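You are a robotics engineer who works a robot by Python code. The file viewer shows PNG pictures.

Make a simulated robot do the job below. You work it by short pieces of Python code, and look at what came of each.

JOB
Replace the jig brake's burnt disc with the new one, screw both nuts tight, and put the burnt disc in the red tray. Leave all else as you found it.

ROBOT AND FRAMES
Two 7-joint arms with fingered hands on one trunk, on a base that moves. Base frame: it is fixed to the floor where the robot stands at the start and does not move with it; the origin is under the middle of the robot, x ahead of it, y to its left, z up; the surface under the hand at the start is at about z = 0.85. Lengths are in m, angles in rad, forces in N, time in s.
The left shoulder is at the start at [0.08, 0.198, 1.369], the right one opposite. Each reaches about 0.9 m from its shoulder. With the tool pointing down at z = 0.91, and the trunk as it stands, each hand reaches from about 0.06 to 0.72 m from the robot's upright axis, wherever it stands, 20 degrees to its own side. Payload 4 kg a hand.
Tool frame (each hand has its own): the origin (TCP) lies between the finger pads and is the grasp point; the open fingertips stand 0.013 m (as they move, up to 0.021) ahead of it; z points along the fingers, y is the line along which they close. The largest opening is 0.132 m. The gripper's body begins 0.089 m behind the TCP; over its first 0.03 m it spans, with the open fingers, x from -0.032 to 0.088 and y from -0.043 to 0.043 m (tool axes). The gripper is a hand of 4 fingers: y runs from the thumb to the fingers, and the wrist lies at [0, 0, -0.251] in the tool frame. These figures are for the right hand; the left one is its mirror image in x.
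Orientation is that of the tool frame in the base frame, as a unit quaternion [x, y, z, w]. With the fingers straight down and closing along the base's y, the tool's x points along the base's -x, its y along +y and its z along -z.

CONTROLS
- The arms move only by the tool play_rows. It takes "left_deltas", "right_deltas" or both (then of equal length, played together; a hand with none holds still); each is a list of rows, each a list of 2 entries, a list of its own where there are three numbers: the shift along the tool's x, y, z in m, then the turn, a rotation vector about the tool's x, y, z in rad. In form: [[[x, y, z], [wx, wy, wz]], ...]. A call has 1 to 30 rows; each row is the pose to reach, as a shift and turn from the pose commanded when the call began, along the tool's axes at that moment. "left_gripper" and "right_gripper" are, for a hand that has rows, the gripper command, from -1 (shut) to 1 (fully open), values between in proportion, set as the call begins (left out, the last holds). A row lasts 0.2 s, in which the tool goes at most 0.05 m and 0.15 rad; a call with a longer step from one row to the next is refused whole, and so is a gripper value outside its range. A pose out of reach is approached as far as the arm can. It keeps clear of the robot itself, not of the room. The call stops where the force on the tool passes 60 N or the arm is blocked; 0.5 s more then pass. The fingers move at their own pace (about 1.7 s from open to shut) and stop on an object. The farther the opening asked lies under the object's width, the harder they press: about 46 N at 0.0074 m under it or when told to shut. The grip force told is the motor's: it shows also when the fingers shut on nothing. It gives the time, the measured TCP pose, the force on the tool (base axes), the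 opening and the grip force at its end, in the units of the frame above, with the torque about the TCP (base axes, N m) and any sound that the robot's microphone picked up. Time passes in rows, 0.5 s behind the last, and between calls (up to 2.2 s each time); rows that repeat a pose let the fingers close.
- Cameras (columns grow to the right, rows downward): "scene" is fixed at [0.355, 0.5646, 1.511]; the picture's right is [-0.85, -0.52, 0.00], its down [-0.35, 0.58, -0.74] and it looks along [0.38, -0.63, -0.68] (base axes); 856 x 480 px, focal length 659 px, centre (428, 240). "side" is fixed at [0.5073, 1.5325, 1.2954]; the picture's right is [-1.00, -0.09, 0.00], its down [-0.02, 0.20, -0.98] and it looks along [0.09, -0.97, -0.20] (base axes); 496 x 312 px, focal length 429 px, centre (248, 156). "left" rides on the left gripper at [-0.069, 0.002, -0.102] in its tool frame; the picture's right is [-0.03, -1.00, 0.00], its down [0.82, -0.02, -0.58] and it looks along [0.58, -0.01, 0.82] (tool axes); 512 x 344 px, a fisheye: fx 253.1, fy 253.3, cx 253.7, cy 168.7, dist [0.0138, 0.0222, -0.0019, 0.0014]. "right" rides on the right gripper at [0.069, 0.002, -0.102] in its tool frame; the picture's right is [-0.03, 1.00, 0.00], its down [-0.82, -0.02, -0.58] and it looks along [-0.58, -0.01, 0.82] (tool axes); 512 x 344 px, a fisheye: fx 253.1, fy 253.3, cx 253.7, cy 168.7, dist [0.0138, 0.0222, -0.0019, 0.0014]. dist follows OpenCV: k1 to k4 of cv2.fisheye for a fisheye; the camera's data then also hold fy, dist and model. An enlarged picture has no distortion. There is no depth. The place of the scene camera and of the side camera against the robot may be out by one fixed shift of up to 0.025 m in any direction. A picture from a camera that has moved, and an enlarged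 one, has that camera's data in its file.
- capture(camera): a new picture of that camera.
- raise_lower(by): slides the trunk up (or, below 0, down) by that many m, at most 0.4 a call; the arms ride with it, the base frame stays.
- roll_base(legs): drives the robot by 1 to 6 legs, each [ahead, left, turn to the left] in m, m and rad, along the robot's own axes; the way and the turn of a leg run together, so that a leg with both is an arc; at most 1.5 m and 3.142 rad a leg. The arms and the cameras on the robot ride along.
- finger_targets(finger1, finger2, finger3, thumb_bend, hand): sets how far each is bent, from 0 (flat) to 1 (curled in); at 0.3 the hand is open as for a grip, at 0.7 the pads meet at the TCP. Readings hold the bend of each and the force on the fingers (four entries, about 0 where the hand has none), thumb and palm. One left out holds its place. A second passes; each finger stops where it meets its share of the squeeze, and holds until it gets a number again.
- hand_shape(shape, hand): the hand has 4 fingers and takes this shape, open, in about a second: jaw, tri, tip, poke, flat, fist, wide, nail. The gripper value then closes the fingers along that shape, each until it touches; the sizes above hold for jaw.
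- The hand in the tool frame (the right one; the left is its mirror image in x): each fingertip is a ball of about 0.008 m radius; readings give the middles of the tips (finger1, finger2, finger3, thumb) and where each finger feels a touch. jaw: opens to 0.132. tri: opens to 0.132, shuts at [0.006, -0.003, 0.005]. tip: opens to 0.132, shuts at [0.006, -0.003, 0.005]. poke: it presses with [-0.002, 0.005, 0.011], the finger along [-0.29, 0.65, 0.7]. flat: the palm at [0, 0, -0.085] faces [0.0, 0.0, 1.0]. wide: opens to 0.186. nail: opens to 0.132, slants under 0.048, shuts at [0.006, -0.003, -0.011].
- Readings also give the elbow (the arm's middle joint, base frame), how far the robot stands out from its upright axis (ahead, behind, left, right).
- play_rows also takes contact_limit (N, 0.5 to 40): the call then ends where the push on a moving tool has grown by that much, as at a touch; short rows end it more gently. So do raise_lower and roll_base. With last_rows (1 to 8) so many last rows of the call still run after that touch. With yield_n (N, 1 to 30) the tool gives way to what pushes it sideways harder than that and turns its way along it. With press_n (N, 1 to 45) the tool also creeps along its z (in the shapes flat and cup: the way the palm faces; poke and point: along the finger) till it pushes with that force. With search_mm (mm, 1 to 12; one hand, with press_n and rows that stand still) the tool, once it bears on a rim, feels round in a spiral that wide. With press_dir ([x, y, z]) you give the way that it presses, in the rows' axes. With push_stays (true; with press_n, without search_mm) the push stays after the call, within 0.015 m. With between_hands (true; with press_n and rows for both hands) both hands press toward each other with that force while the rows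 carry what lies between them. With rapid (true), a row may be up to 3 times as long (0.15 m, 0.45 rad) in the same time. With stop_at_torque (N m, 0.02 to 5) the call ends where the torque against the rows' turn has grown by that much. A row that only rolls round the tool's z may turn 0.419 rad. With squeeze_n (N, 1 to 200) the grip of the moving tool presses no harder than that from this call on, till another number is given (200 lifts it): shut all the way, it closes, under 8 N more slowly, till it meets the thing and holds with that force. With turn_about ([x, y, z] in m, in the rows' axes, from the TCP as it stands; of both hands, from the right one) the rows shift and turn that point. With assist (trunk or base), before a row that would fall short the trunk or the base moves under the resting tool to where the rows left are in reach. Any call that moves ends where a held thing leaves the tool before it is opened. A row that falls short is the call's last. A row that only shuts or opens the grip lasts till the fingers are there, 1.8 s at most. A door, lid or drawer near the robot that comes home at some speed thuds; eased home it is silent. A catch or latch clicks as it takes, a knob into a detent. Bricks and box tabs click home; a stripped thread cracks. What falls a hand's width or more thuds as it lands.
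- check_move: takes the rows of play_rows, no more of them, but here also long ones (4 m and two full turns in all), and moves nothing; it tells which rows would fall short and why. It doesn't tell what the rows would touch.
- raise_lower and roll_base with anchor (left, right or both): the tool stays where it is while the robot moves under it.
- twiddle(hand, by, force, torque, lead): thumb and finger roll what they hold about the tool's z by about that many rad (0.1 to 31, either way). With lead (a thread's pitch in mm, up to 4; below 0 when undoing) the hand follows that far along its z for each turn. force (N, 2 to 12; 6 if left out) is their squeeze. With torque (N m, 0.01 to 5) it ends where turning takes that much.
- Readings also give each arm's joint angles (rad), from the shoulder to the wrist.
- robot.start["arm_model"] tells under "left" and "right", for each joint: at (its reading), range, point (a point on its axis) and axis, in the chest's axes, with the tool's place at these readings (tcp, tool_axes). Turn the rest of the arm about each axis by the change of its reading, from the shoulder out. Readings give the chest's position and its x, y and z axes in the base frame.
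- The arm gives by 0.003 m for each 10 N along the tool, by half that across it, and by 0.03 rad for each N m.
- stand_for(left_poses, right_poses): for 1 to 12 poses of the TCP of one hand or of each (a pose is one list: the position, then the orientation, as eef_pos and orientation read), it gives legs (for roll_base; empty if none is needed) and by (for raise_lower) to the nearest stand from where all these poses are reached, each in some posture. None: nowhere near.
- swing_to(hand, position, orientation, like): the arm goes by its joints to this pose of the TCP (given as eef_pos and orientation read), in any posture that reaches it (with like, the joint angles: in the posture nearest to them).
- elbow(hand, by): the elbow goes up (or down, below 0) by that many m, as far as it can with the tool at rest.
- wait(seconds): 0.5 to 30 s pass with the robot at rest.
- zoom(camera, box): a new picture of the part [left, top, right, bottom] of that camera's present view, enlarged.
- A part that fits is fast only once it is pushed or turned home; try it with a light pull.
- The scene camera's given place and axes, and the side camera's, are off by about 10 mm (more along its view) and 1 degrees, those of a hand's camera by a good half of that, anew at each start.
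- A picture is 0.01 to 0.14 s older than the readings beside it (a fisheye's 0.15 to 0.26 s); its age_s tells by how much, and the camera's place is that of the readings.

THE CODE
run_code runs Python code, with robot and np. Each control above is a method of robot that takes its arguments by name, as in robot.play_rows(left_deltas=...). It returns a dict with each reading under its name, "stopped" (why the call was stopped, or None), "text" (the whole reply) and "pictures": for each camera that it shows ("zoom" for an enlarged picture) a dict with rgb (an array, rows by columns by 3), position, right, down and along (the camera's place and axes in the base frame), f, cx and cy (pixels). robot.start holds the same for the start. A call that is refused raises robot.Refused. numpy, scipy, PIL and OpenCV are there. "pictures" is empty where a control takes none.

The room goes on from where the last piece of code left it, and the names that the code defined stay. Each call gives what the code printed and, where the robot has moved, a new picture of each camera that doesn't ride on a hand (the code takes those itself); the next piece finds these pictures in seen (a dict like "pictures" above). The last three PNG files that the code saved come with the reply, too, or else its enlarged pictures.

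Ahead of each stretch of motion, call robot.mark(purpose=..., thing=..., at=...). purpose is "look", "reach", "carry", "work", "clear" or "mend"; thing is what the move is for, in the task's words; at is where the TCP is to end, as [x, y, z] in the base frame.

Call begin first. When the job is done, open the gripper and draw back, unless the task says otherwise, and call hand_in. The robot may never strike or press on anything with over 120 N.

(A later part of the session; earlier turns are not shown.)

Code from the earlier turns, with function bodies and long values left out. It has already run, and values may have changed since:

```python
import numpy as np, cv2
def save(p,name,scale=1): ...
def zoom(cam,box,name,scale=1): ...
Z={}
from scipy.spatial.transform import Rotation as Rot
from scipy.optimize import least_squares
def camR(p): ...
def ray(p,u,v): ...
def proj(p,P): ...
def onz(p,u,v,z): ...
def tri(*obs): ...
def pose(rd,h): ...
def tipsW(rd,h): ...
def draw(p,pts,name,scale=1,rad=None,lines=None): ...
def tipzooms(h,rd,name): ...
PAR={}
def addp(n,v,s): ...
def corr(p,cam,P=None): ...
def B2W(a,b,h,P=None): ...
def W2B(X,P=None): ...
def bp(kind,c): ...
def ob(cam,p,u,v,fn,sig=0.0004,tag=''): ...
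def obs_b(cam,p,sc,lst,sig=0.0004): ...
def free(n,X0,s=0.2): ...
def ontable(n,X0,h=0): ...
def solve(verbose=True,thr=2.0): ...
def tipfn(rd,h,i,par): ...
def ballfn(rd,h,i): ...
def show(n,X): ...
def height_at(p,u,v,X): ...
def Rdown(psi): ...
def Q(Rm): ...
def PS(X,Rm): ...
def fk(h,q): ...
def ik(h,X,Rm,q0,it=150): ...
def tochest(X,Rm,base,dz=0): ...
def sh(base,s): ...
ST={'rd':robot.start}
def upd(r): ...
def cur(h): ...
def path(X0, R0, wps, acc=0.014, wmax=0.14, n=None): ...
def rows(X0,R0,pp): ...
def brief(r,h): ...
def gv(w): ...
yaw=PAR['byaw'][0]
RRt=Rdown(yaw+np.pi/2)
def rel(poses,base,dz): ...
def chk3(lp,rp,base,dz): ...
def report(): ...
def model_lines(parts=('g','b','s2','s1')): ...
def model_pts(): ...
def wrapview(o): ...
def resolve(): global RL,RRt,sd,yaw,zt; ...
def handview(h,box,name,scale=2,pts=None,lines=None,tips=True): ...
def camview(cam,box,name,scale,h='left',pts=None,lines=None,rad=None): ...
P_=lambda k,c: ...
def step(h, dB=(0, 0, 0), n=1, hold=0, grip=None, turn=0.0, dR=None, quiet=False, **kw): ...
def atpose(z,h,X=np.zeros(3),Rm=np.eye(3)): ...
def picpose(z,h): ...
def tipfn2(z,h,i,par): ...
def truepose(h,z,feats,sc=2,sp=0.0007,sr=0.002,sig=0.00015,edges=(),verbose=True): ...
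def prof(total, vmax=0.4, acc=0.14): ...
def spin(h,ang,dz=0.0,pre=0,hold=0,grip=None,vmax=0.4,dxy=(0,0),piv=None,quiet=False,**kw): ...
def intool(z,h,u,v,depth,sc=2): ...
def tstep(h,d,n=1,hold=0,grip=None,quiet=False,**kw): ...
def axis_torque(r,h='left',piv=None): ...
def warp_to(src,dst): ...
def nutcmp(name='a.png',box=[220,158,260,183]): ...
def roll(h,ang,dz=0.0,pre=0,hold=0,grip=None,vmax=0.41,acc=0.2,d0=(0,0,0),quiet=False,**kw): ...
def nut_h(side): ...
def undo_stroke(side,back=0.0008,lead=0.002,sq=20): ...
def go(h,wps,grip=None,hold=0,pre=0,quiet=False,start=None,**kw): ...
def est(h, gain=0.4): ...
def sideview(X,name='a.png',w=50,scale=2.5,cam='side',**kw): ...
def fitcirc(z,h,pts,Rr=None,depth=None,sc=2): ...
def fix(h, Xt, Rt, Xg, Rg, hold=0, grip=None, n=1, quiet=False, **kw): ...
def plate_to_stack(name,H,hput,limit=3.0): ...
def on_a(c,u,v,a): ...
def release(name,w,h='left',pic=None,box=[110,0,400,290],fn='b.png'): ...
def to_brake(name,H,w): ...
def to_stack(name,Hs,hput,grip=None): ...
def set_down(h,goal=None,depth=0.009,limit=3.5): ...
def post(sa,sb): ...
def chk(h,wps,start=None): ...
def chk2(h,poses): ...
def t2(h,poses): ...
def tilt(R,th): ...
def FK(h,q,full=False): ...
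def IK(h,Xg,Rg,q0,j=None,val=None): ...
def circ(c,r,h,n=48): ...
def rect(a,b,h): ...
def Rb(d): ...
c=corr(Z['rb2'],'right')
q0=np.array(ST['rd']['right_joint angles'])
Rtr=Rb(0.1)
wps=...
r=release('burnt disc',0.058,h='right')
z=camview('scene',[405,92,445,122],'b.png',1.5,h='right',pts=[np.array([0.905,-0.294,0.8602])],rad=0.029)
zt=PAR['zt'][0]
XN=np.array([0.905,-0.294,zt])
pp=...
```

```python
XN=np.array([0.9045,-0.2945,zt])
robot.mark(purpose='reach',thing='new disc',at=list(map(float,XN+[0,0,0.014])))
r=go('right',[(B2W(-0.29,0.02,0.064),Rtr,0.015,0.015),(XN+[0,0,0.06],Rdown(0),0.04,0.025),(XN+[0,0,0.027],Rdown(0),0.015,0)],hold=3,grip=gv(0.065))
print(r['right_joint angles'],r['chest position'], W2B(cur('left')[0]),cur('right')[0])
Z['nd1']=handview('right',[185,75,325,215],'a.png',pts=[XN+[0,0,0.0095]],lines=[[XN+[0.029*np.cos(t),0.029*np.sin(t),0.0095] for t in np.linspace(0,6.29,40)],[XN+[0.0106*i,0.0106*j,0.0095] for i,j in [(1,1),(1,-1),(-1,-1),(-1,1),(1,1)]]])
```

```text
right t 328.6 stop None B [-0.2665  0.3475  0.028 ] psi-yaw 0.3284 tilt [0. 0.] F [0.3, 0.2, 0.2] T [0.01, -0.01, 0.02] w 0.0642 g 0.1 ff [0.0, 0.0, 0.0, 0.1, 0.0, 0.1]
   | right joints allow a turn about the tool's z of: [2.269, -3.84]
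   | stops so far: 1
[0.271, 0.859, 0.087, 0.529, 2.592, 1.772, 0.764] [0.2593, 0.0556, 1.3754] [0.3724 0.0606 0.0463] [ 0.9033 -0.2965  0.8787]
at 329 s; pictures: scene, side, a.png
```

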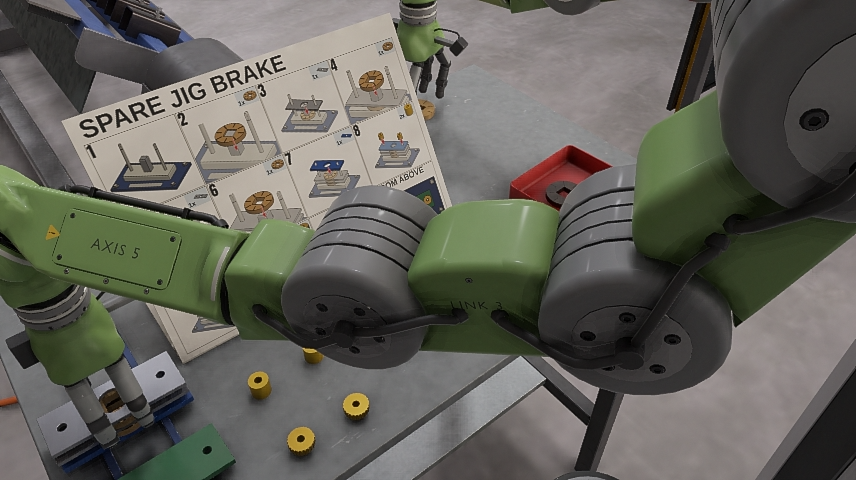

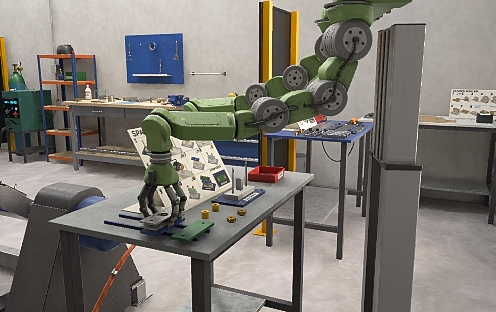

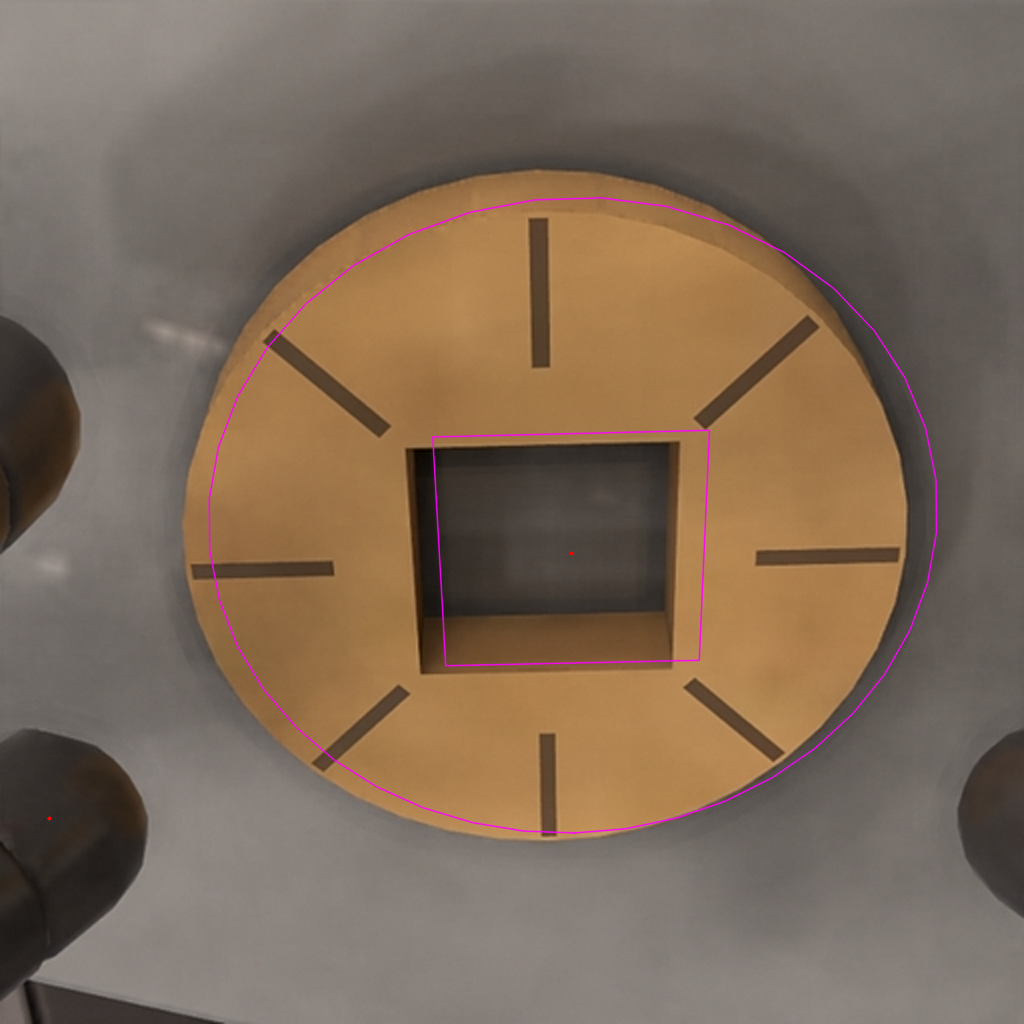

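```python
def sqfit(z,h,pts,side=0.0212,depth=None,sc=2):
    c=atpose(z,h); rs=[ray(c,u/sc,v/sc) for u,v in pts]
    P0=np.array([(o+d*((0.01 if depth is None else depth)-o[2])/d[2])[:2] for o,d in rs]); sg=np.sign(P0-P0.mean(0))
    def rr(p):
        dd=p[2] if depth is None else depth; s_=side if depth is None else p[2]
        Rm=np.array([[np.cos(p[3]),-np.sin(p[3])],[np.sin(p[3]),np.cos(p[3])]])
        return np.concatenate([(o+d*(dd-o[2])/d[2])[:2]-(p[:2]+Rm@(g*s_/2)) for (o,d),g in zip(rs,sg)])
    s=least_squares(rr,[0,0,0.01,0],x_scale=0.001); return s.x,np.abs(s.fun).max()
np.set_printoptions(precision=5,suppress=True)
bpts=[(468,547),(581,546),(579,641),(470,642)]
print(sqfit(Z['rb2'],'right',bpts),sqfit(Z['rb2'],'right',bpts,depth=0.0025))
npts=[(406,448),(680,441),(672,668),(421,674)]
print(sqfit(Z['nd1'],'right',npts),sqfit(Z['nd1'],'right',npts,depth=0.018))
```

```text
(array([-0.00194, -0.00029,  0.00476,  0.00488]), np.float64(0.0004668691017796697)) (array([-0.00045, -0.00033,  0.02074,  0.00488]), np.float64(0.0004508453474894973))
(array([-0.0028 , -0.00043,  0.01871, -0.00976]), np.float64(1.9127720568251627e-05)) (array([-0.00238, -0.00044,  0.02107, -0.00976]), np.float64(1.903439513044683e-05))
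at 329 s; pictures: none, as the robot has not moved
```

```python
np.set_printoptions(precision=4,suppress=True)
rs=[[[-0.0021*min(1,(i+1)/3),-0.0001,dz],[0,0,-0.011*min(1,(i+1)/3)]] for i,dz in enumerate([0.004,0.008,0.0105,0.012,0.0135,0.015])]
r=upd(robot.play_rows(right_deltas=rs,contact_limit=2.5)); brief(r,'right'); print(cur('right')[0])
Z['nd2']=handview('right',[185,75,325,215],'a.png',pts=[])
```

```text
right t 330.5 stop stopped in row 6 (right hand): the force on the tool changed by as much as was asked; the commanded pose now lies on the row's line, as far along as the tool got B [-0.2648  0.3502  0.0133] psi-yaw 0.3484 tilt [-0.004  0.002] F [0.2, -0.5, 0.2] T [0.01, 0.0, 0.0] w 0.064 g 0.1 ff [0.0, 0.1, 0.0, 0.0, 0.0, 0.0]
   | right joints allow a turn about the tool's z of: [2.094, -3.84]
   | stops so far: 1
   | stopped in row 6 (right hand): the force on the tool changed by as much as was asked; the commanded pose now lies on the row's line, as far along as the tool got
[ 0.9064 -0.2958  0.864 ]
at 330 s; pictures: scene, side, a.png
```

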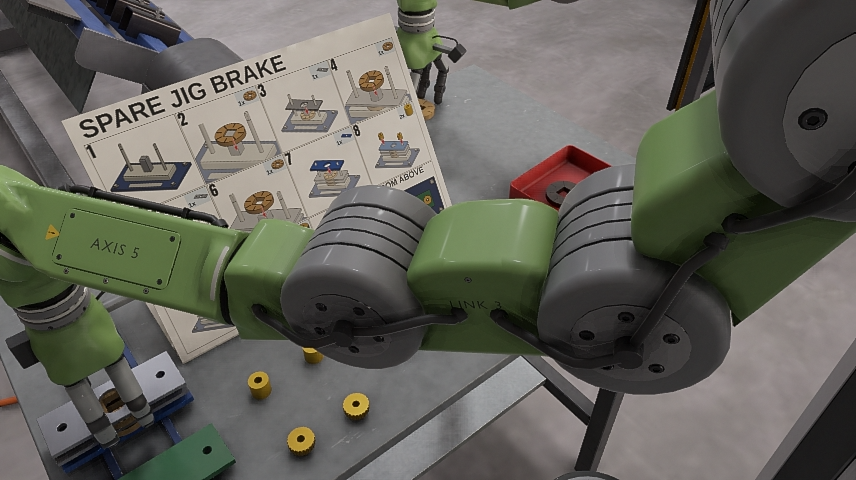

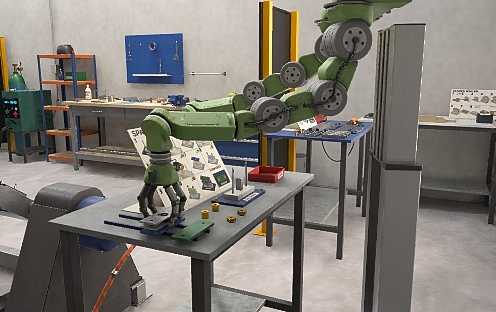

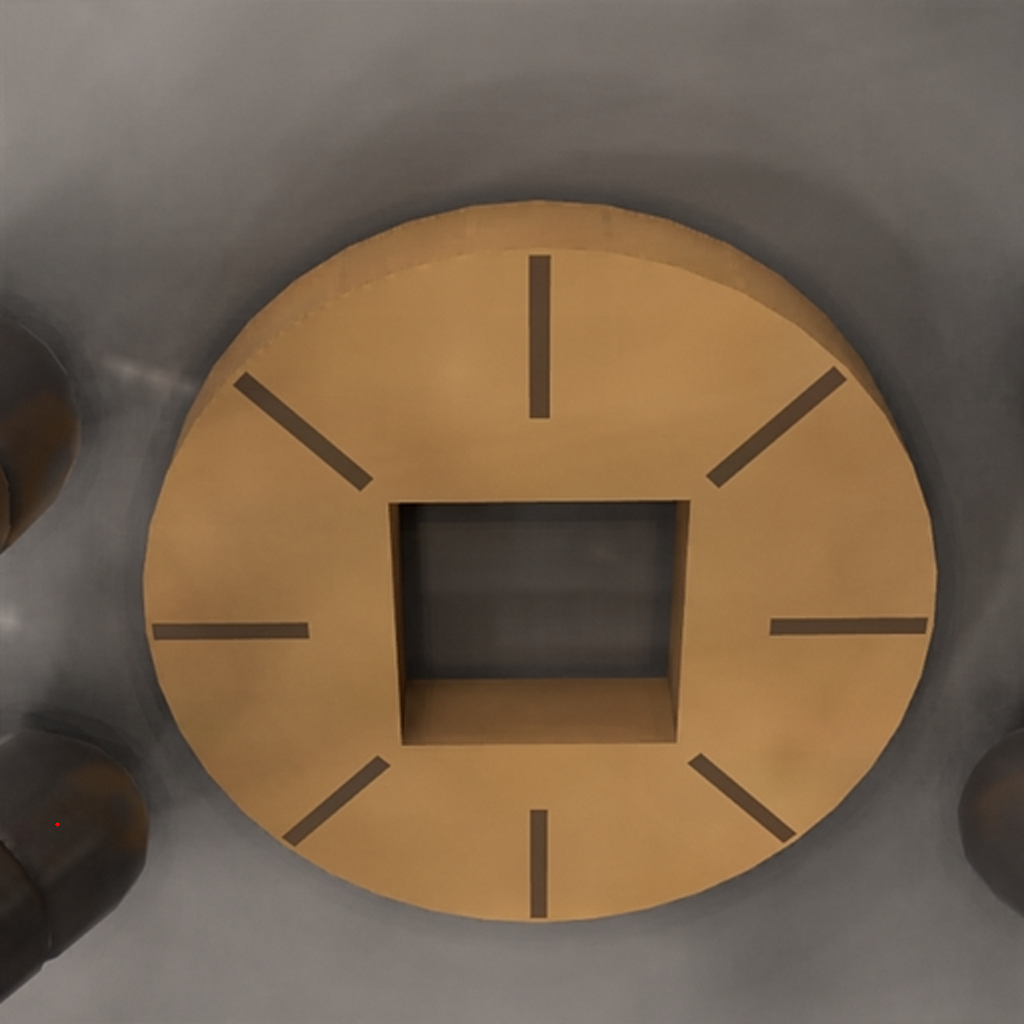

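```python
print(sqfit(Z['nd2'],'right',[(389,503),(690,500),(677,742),(402,745)]))
r=tstep('right',[0,0,0.0008],n=2,hold=2,grip=gv(0.040))
print(r['right_fingertips'])
Z['nd3']=handview('right',[185,75,325,215],'a.png',pts=[])
```

```text
(array([-0.0005, -0.001 ,  0.0054,  0.0058]), np.float64(3.866881732175059e-05))
right t 332.4 stop None B [-0.2639  0.3497  0.0178] psi-yaw 0.3464 tilt [ 0.    -0.002] F [-1.4, 0.6, 8.7] T [-0.04, 0.1, -0.03] w 0.0382 g 1.4 ff [3.1, 0.9, 3.4, 0.0, 5.5, 0.1]
   | right_touch: [[0.0159, 0.0231, 0.0109], [-0.0154, 0.0221, 0.0112], [-0.0165, -0.0246, 0.0117], [0.0187, -0.0239, 0.0116]]
   | right joints allow a turn about the tool's z of: [2.094, -3.84]
   | stops so far: 1
[[0.0177, 0.0256, 0.0033], [-0.0184, 0.0235, 0.0045], [-0.0181, -0.0253, 0.0031], [0.0193, -0.0238, 0.0039]]
at 332 s; pictures: scene, side, a.png
```

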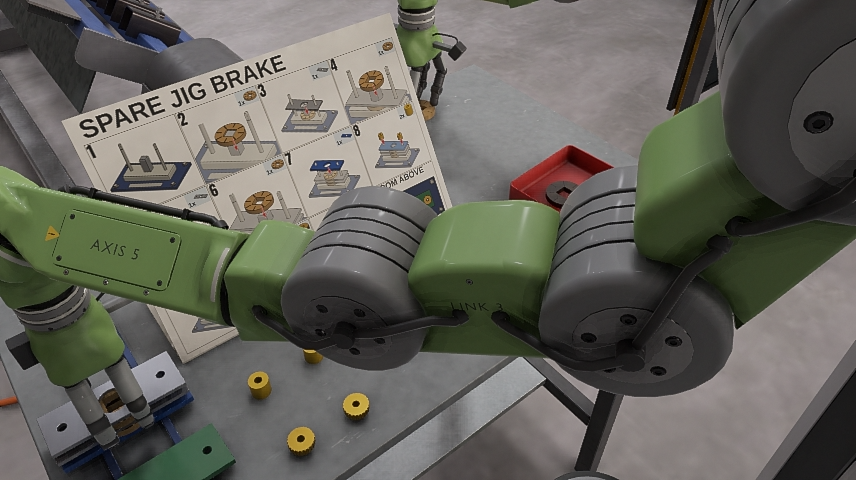

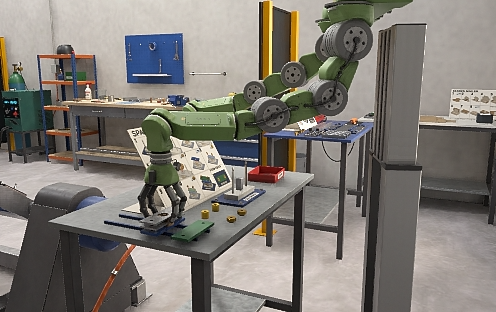

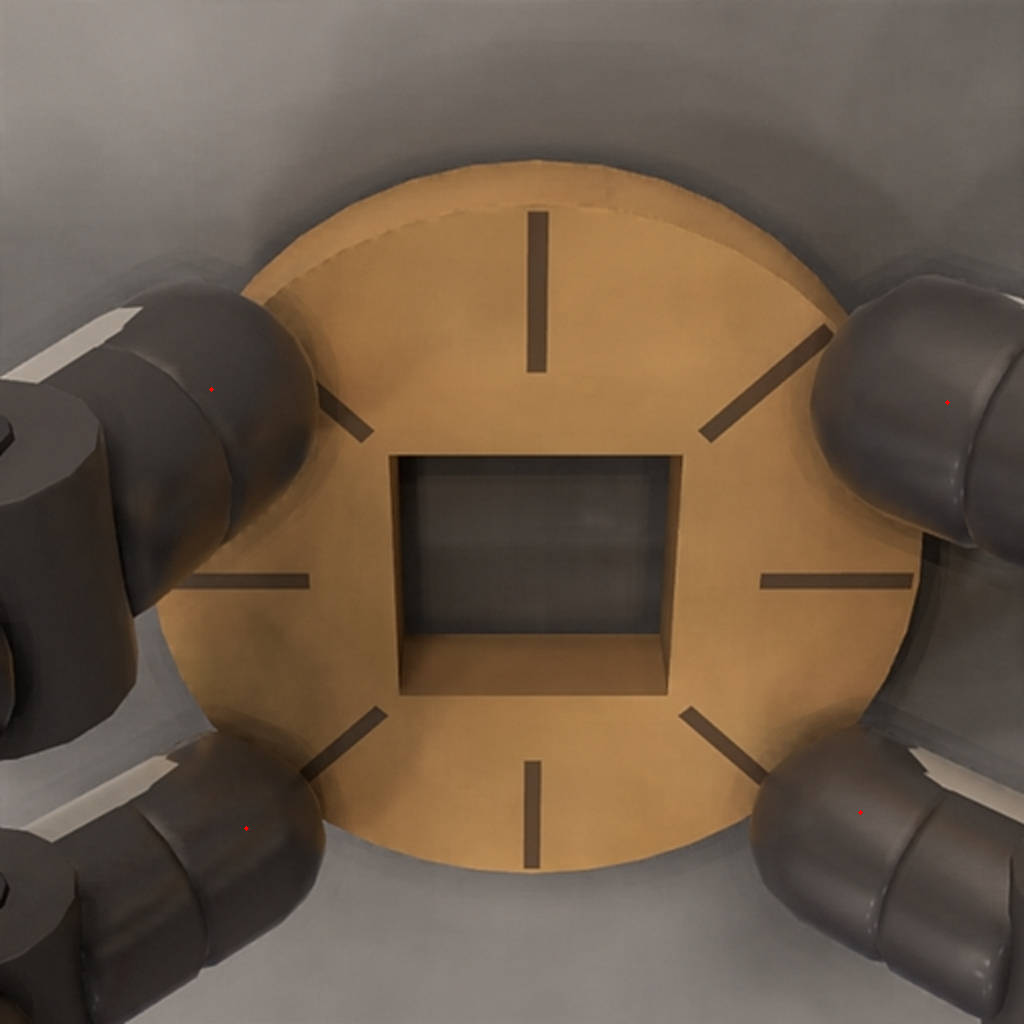

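```python
robot.mark(purpose='mend',thing='new disc',at=list(map(float,XN+[0,0,0.014])))
r=tstep('right',[0,0,0],n=1,hold=2,grip=gv(0.056)); print(r['right_fingertips'])
Z['nd4']=handview('right',[185,75,325,215],'a.png',pts=[])
```

```text
right t 334.7 stop None B [-0.264   0.3506  0.0194] psi-yaw 0.3464 tilt [-0.004 -0.   ] F [0.2, -0.4, 0.3] T [-0.02, -0.05, 0.0] w 0.0561 g 0.0 ff [0.0, 0.0, 0.0, 0.1, 0.0, 0.0]
   | right joints allow a turn about the tool's z of: [2.094, -3.84]
   | stops so far: 1
[[0.0173, 0.0351, 0.0047], [-0.0179, 0.0359, 0.0063], [-0.0173, -0.0363, 0.0055], [0.0183, -0.0358, 0.0047]]
at 335 s; pictures: scene, side, a.png
```

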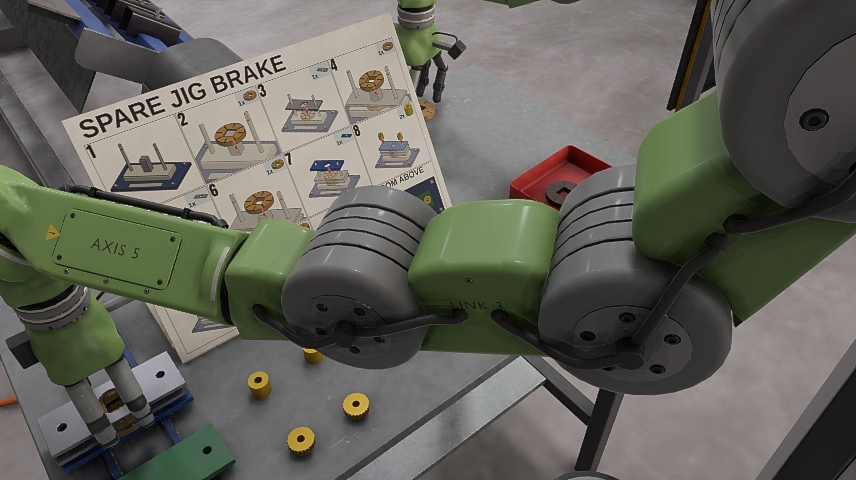

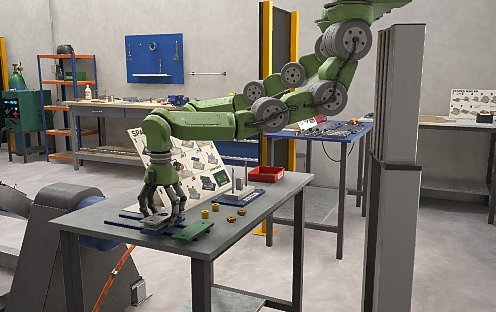

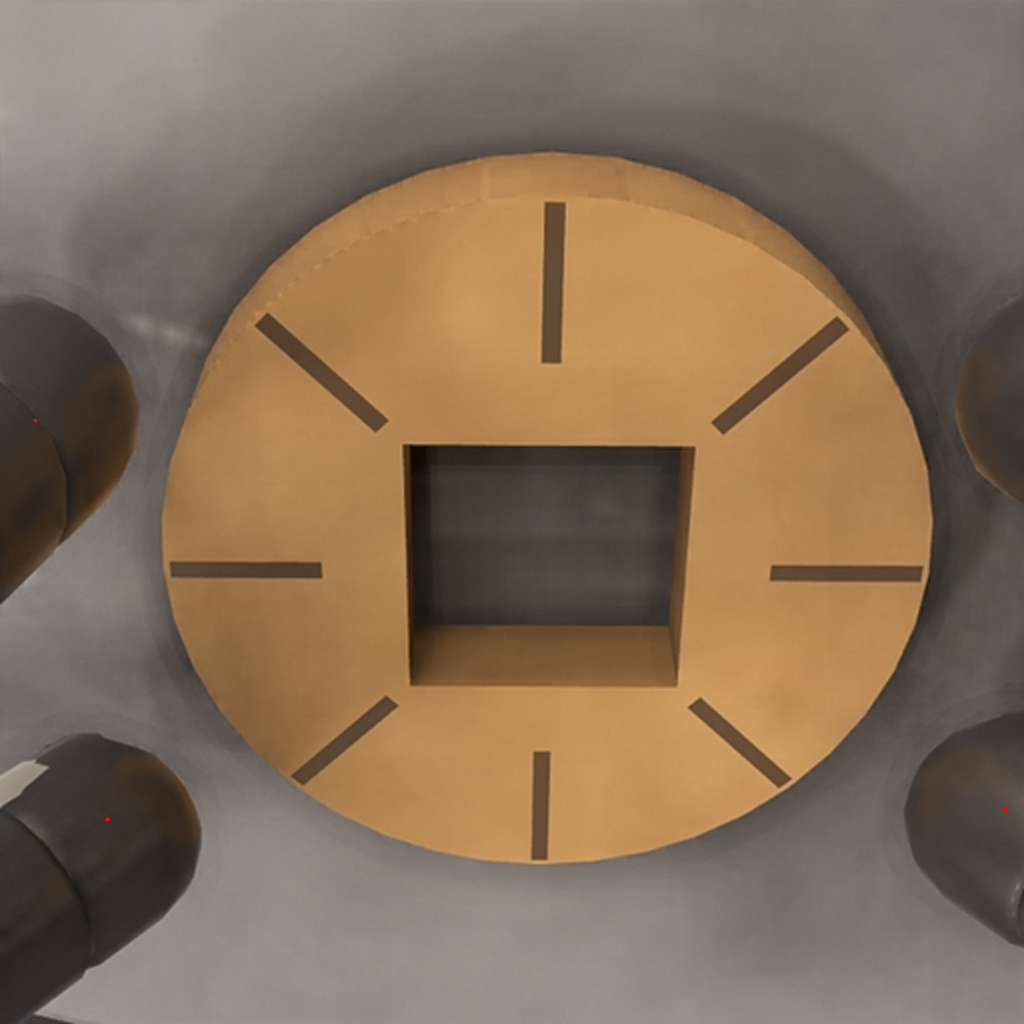

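```python
print('nd3',sqfit(Z['nd3'],'right',[(389,456),(683,455),(668,695),(400,695)]))
print('nd4',sqfit(Z['nd4'],'right',[(403,445),(695,447),(678,686),(411,685)]))
print(ST['rd']['right_joint angles'],ST['rd']['chest position'],ST['rd']['trunk travel left (down, up)'])
print(t2('right',[(cur('right')[0]+[0,0,-0.012],cur('right')[1])]))
z=camview('scene',[395,70,465,125],'b.png',1.5,h='right')
```

```text
nd3 (array([ 0.0006, -0.0013,  0.0103,  0.0154]), np.float64(5.009755046901307e-05))
nd4 (array([ 0.0009, -0.0004,  0.0113,  0.0221]), np.float64(5.616177778994605e-05))
[0.269, 0.939, 0.01, 0.461, 2.628, 1.689, 0.785] [0.2601, 0.0552, 1.3761] [-0.786, 0.054]
every row is in reach
at 335 s; pictures: scene, side, b.png
```

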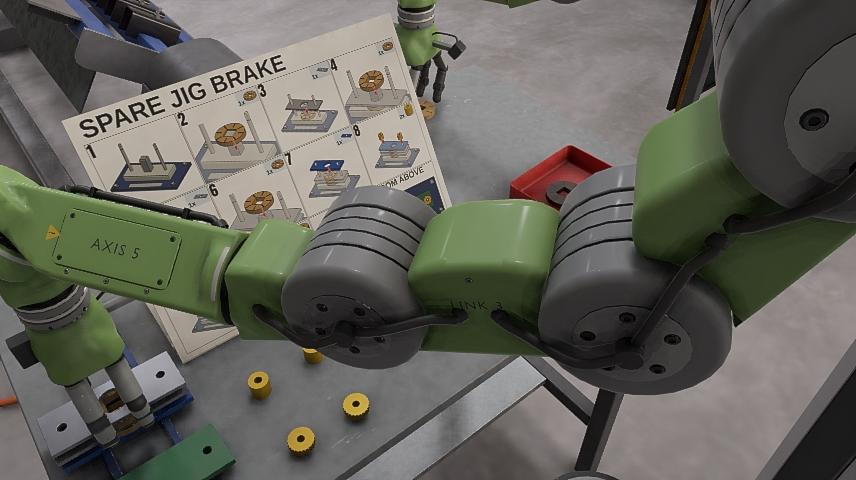

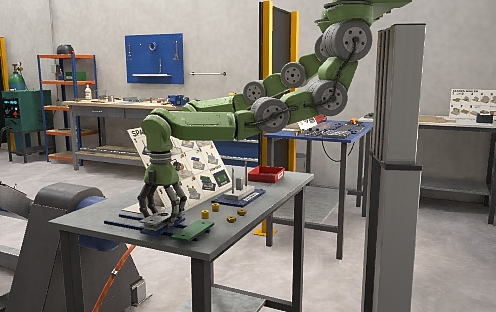

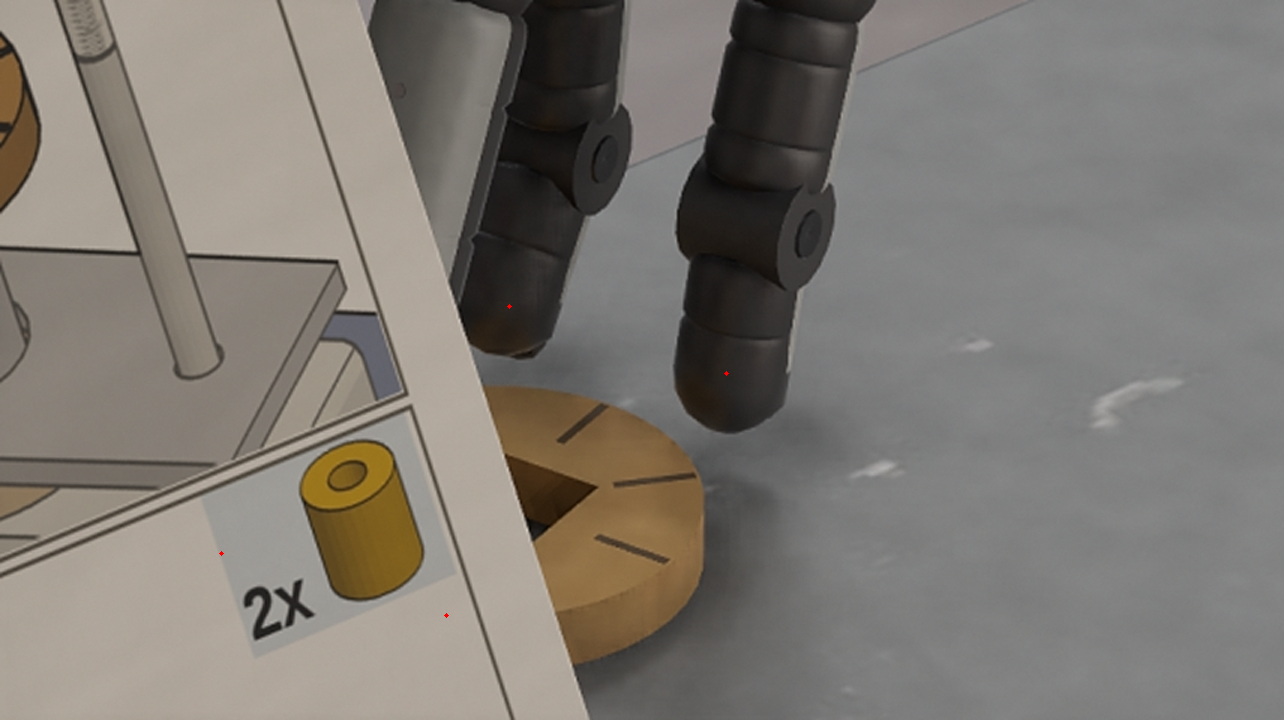

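```python
rs=[[[0.0012*min(1,(i+1)/2),0,min(0.004,0.002*(i+1))],[0,0,0.016*min(1,(i+1)/2)]] for i in range(7)]
r=upd(robot.play_rows(right_deltas=rs,press_n=4)); brief(r,'right'); print(r['right_fingertips'],r['right_mean force'] if 'right_mean force' in r else '')
Z['nd5']=handview('right',[185,75,325,215],'a.png',pts=[])
```

```text
right t 336.5 stop None B [-0.2649  0.3506  0.0136] psi-yaw 0.3304 tilt [ 0.002 -0.   ] F [1.2, -1.1, 3.0] T [0.1, 0.01, -0.02] w 0.0561 g 0.0 ff [2.6, 1.3, 0.0, 0.0, 0.0, 0.0]
   | right_touch: [[0.0193, 0.0355, 0.014], [-0.0179, 0.037, 0.0137], -, -]
   | right joints allow a turn about the tool's z of: [2.094, -3.84]
   | stops so far: 1
[[0.0173, 0.0351, 0.0047], [-0.0183, 0.0362, 0.0054], [-0.0173, -0.0363, 0.0055], [0.0183, -0.0358, 0.0047]] [-1.05, -0.16, 3.98]
at 337 s; pictures: scene, side, a.png
```

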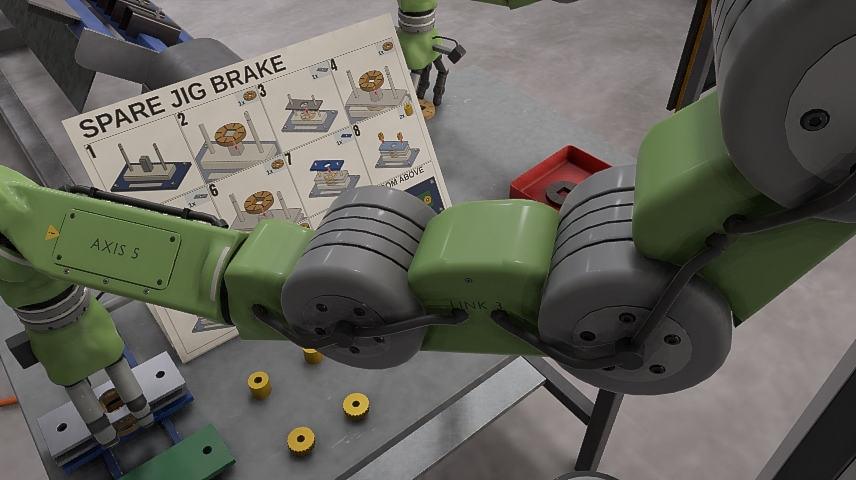

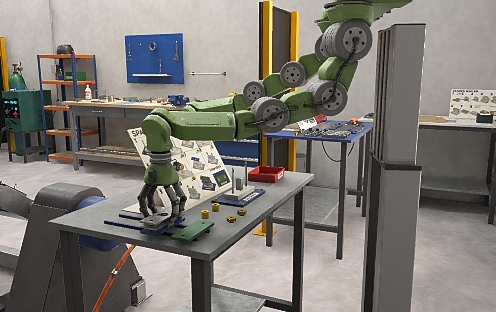

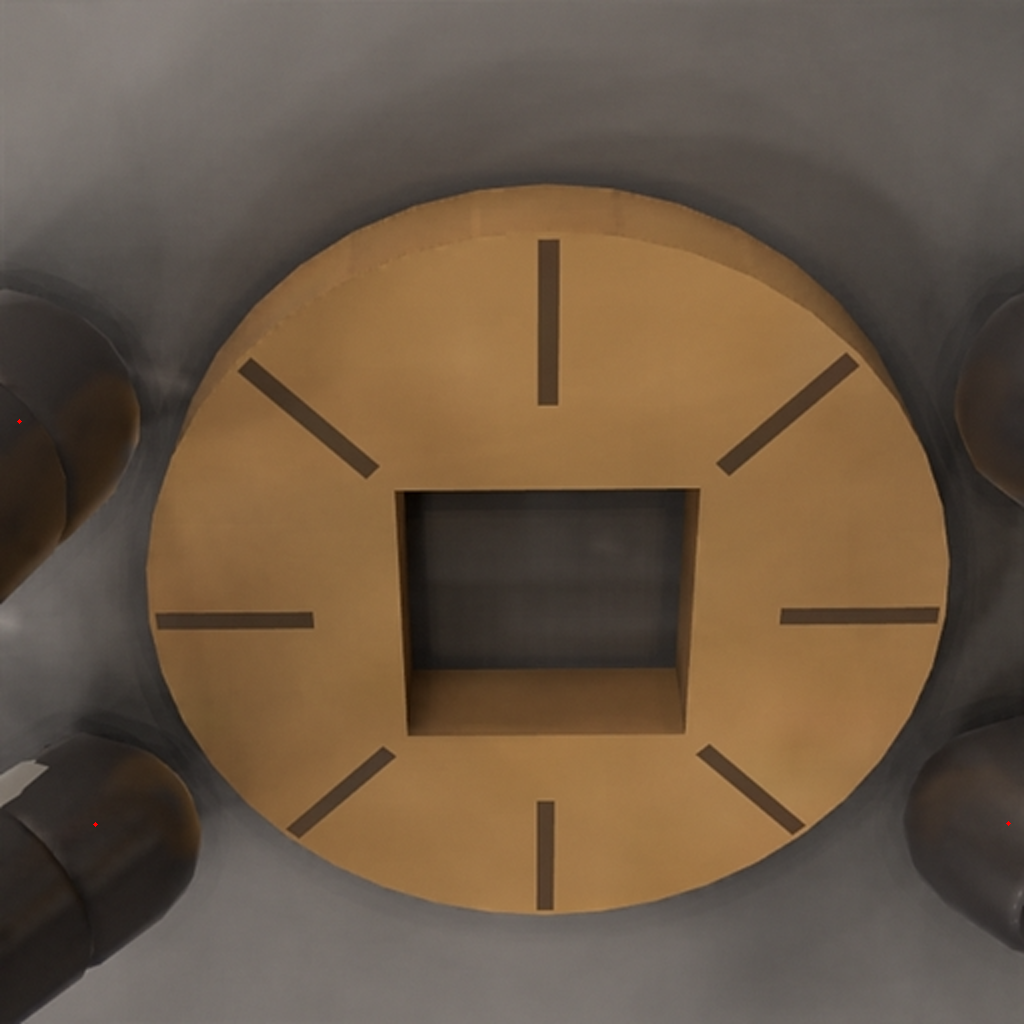

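```python
print('nd5',sqfit(Z['nd5'],'right',[(395,491),(700,488),(685,733),(408,735)]))
r=upd(robot.play_rows(right_deltas=[[[0,0,0],[0,0,0]]]*8,press_n=6,squeeze_n=6,right_gripper=-1)); brief(r,'right'); print(r['right_fingertips'],r['right_mean force'] if 'right_mean force' in r else '')
Z['nd6']=handview('right',[185,75,325,215],'a.png',pts=[])
```

```text
nd5 (array([ 0.0007, -0.0005,  0.005 ,  0.0075]), np.float64(3.7287731055232406e-05))
right t 338.7 stop None B [-0.265   0.3498  0.013 ] psi-yaw 0.3304 tilt [ 0.002 -0.   ] F [0.4, 1.2, 6.0] T [0.17, 0.11, 0.01] w 0.0421 g 6.3 ff [8.2, 7.3, 4.9, 0.1, 5.0, 0.0]
   | right_touch: [[0.0171, 0.0276, 0.008], [-0.0167, 0.0266, 0.0079], [-0.0153, -0.0234, 0.0043], [0.0153, -0.0219, 0.0051]]
   | right joints allow a turn about the tool's z of: [2.094, -3.84]
   | stops so far: 1
[[0.0184, 0.03, 0.0047], [-0.0182, 0.0309, 0.0052], [-0.0174, -0.0281, 0.0057], [0.0185, -0.0271, 0.0052]] [-0.56, 1.19, 5.17]
at 339 s; pictures: scene, side, a.png
```

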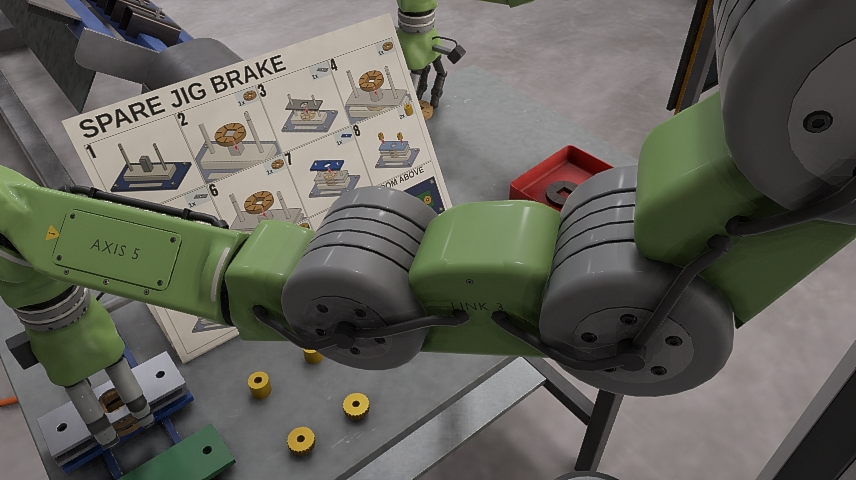

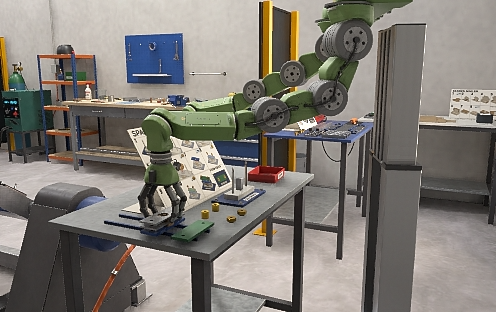

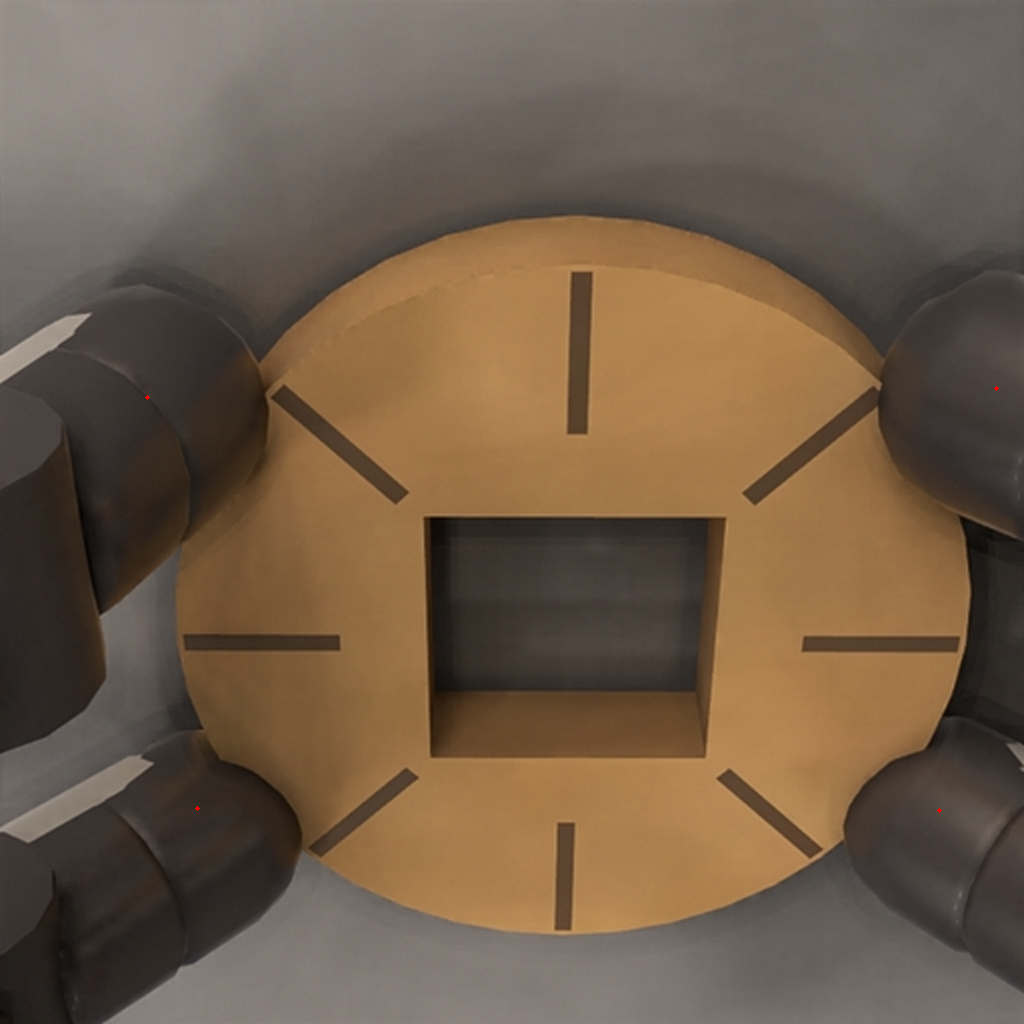

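```python
print('nd6',sqfit(Z['nd6'],'right',[(424,517),(726,518),(706,757),(431,757)]))
robot.mark(purpose='carry',thing='new disc',at=list(map(float,B2W(0,0,0.0435))))
r=tstep('right',[0,0,-0.028],n=4,hold=1); print(r['right_fingertips'])
Z['nd7']=handview('right',[185,75,325,215],'a.png',pts=[])
```

```text
nd6 (array([-0.0015,  0.0013,  0.0049,  0.0191]), np.float64(6.633303236347823e-05))
right t 340.0 stop None B [-0.266   0.3477  0.037 ] psi-yaw 0.3304 tilt [-0.    -0.004] F [-0.2, 0.0, 0.7] T [-0.01, -0.01, 0.0] w 0.0414 g 6.2 ff [5.0, 5.0, 5.0, 0.1, 4.7, 0.1]
   | right_touch: [[0.0143, 0.0258, 0.0049], [-0.0147, 0.0255, 0.0048], [-0.0156, -0.023, 0.0046], [0.0161, -0.0221, 0.0061]]
   | right joints allow a turn about the tool's z of: [2.269, -3.84]
   | stops so far: 1
[[0.0184, 0.03, 0.0047], [-0.0182, 0.0309, 0.0052], [-0.0174, -0.0281, 0.0057], [0.0185, -0.0271, 0.0052]]
at 340 s; pictures: scene, side, a.png
```

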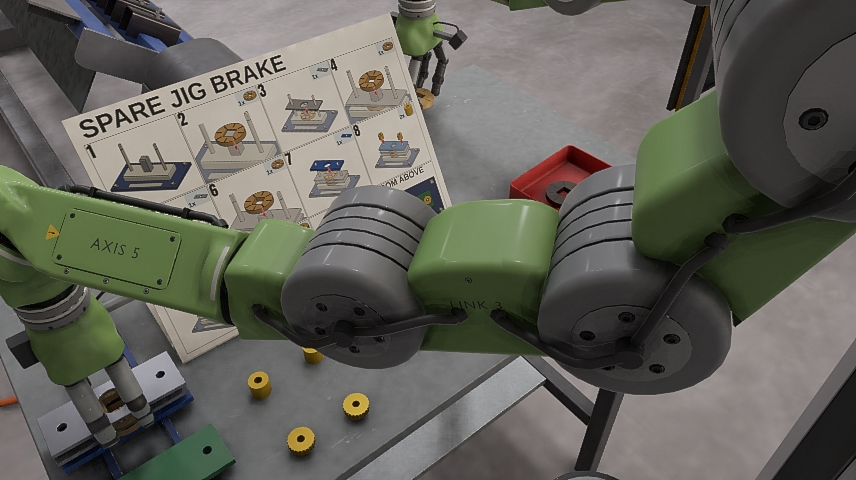

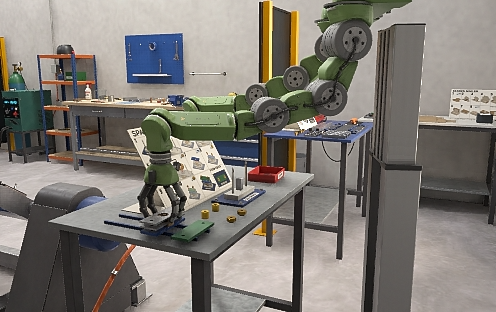

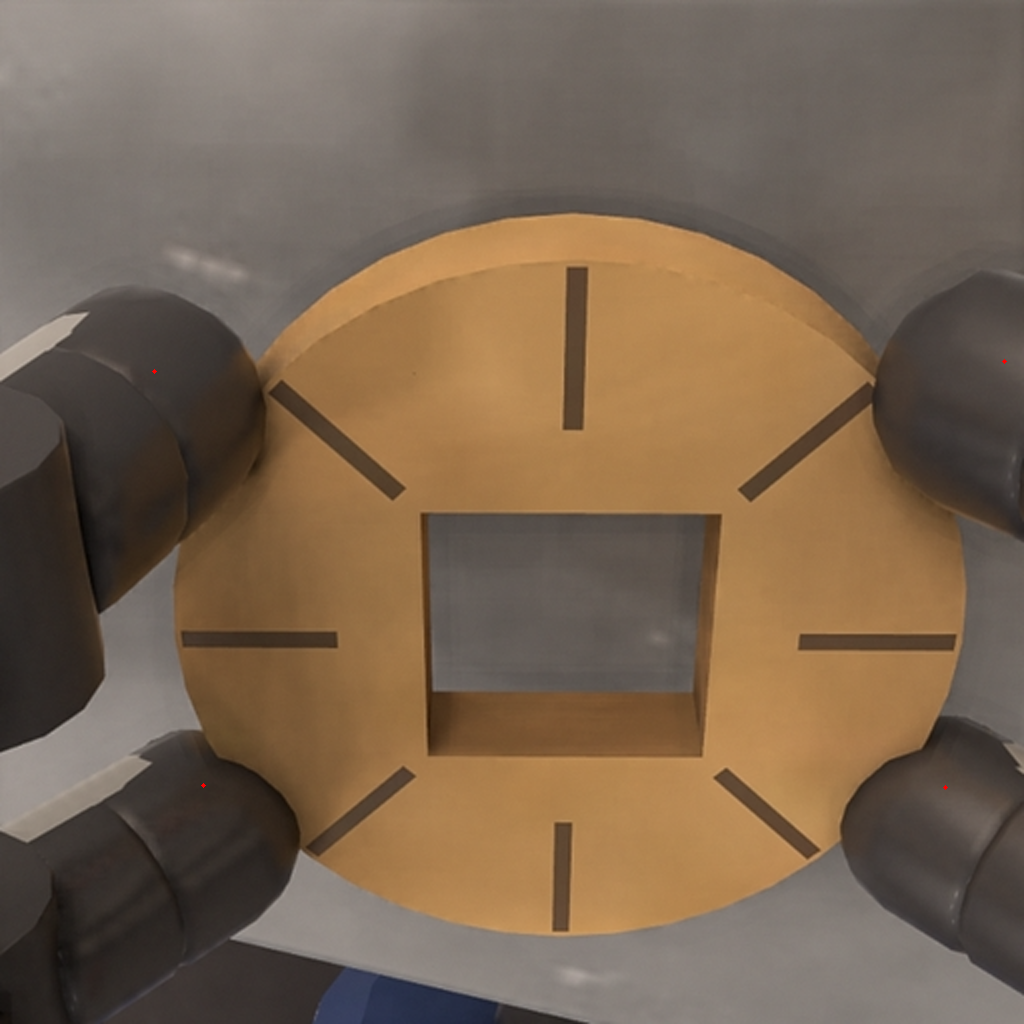

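```python
from scipy import ndimage as ndi
def refine_corner(z,u,v,win=5,sc=2):
    g=cv2.cvtColor(np.ascontiguousarray(z['rgb']).astype(np.uint8),cv2.COLOR_RGB2GRAY)
    p=np.array([[[u/sc-0.5,v/sc-0.5]]],np.float32); cv2.cornerSubPix(g,p,(win,win),(-1,-1),(3,40,0.01)); return (p[0,0]+0.5)*sc
def pnp(z,h,feats,p0,prior=None,sc=2):
    # pose of a part in the tool frame; feats: (point in part frame,u,v)
    c=atpose(z,h); rs=[(np.array(P),)+tuple(ray(c,u/sc,v/sc)) for P,u,v in feats]
    def rr(p):
        Rm=Rot.from_rotvec(p[3:]).as_matrix(); o=[np.cross(p[:3]+Rm@P-oo,d/np.linalg.norm(d))/0.00005 for P,oo,d in rs]
        if prior is not None: o.append((p-p0)/np.array(prior))
        return np.concatenate(o)
    s=least_squares(rr,p0,x_scale=0.001); J=s.jac; sd=np.sqrt(np.diag(np.linalg.inv(J.T@J)))
    return s.x,sd,np.abs(s.fun[:3*len(rs)]).max()*0.05
def discfeats(z,h,corners,sc=2):
    p,_=sqfit(z,h,corners); c=atpose(z,h); im=z['rgb'].astype(float); g=im[...,0]; F=[]
    Rm=Rot.from_rotvec([0,0,p[3]]).as_matrix()
    for k in range(8):
        t=k*np.pi/4; e=np.array([np.cos(t),np.sin(t),0]); n=np.array([-np.sin(t),np.cos(t),0])
        rr_=np.linspace(0.0135,0.022,86); tt=np.linspace(-0.002,0.002,41)
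        P=np.array([p[:3]+Rm@(a*e+b*n) for a in rr_ for b in tt]); uv=proj(c,P)
        V=ndi.map_coordinates(g,[uv[:,1]-0.5,uv[:,0]-0.5],order=1).reshape(len(rr_),len(tt))
        bg=np.median(V[:,[0,1,2,-1,-2,-3]],axis=1)[:,None]; D=np.clip(1-V/bg,0,1)
        lat=(D[-25:].mean(0)**2*tt).sum()/(D[-25:].mean(0)**2).sum()
        pr=D[:,np.abs(tt-lat)<0.0004].mean(1); lv=pr[-20:].mean(); i=np.where(pr<lv/2)[0][-1]; r0=np.interp(lv/2,pr[i:i+2],rr_[i:i+2])
        u,v=proj(c,p[:3]+Rm@(r0*e+lat*n))[0]*sc; F.append((e,u,v,r0))
    return p,F
CN={'nd5':[(395,491),(700,488),(685,733),(408,735)],'nd6':[(424,517),(726,518),(706,757),(431,757)],'nd7':[(420,513),(722,515),(702,756),(428,755)]}
for k,cn in CN.items():
    p,F=discfeats(Z[k],'right',cn); print(k,p,np.array([f[3] for f in F])*1000)
p,F=discfeats(Z['nd5'],'right',CN['nd5']); RG=np.mean([f[3] for f in F])
def discpose(z,h,cn):
    p,F=discfeats(z,h,cn); return pnp(z,h,[(e*RG,u,v) for e,u,v,_ in F],np.r_[p[:3],0,0,p[3]])
for k,cn in CN.items(): print(k,*discpose(Z[k],'right',cn))
```

```text
nd5 [ 0.0007 -0.0005  0.005   0.0075] [16.9809 17.0297 17.0841 17.1252 17.1439 17.1283 17.0917 17.0358]
nd6 [-0.0015  0.0013  0.0049  0.0191] [17.0402 17.0451 17.0721 17.1111 17.1013 17.1254 17.1193 17.0701]
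nd7 [-0.0012  0.001   0.0047  0.0208] [17.1067 17.0198 17.0384 17.2056 17.2654 17.0971 16.9787 17.0671]
nd5 [ 0.0007 -0.0005  0.0049  0.0007  0.0031  0.009 ] [0.0001 0.     0.0002 0.0035 0.0035 0.0015] 0.013264663979446756
nd6 [-0.0015  0.0013  0.0048 -0.001   0.0024  0.0201] [0.0001 0.     0.0002 0.0034 0.0034 0.0015] 0.007857073730081071
nd7 [-0.0016  0.0011  0.0052 -0.0069 -0.0172  0.0184] [0.0001 0.     0.0002 0.0035 0.0036 0.0015] 0.015951694313304926
at 340 s; pictures: none, as the robot has not moved
```

```python
def toolfor(p,Xo,Ro):
    Rt=Ro@Rot.from_rotvec(p[3:]).as_matrix().T; return Xo-Rt@p[:3],Rt
pd,_,_=discpose(Z['nd7'],'right',CN['nd7']); pd[3:5]*=0.9
Xg,Rg=toolfor(pd,B2W(0,0,0.0724+0.0095+0.005),RRt); print(W2B(Xg))
Xu=Xg.copy(); Xu[2]=zt+0.158
wps=[(B2W(-0.25,0.17,0.13),Rb(0.95),0.04,0.06),(B2W(-0.15,0.035,0.162),Rb(1.45),0.04,0.05),(Xu,Rg,0.035,0.025),(Xg,Rg,0.016,0)]
r=go('right',wps,hold=3)
Z['nd8']=handview('right',[185,75,325,215],'a.png',pts=model_pts()+[post(i,j) for i in (-1,1) for j in (-1,1)],tips=False)
Z['nd8w']=handview('right',[110,0,400,290],'b.png',pts=model_pts(),tips=False)
z2=sideview(B2W(0,0,0.075),'c.png',w=40,scale=2.2)
```

```text
[-0.0015  0.0011  0.0921]
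right t 345.7 stop None B [0.0005 0.0028 0.0952] psi-yaw 1.5886 tilt [ 0.0017 -0.016 ] F [0.2, -0.4, -0.5] T [-0.02, -0.06, 0.01] w 0.0413 g 5.7 ff [5.0, 5.2, 5.1, 0.0, 4.4, 0.0]
   | right_touch: [[0.0148, 0.0251, 0.0061], [-0.0153, 0.026, 0.0044], [-0.0162, -0.0243, 0.0057], [0.0151, -0.0227, 0.0076]]
   | right joints allow a turn about the tool's z of: [3.316, -3.142]
   | stops so far: 1
at 346 s; pictures: scene, side, a.png, b.png, c.png
```

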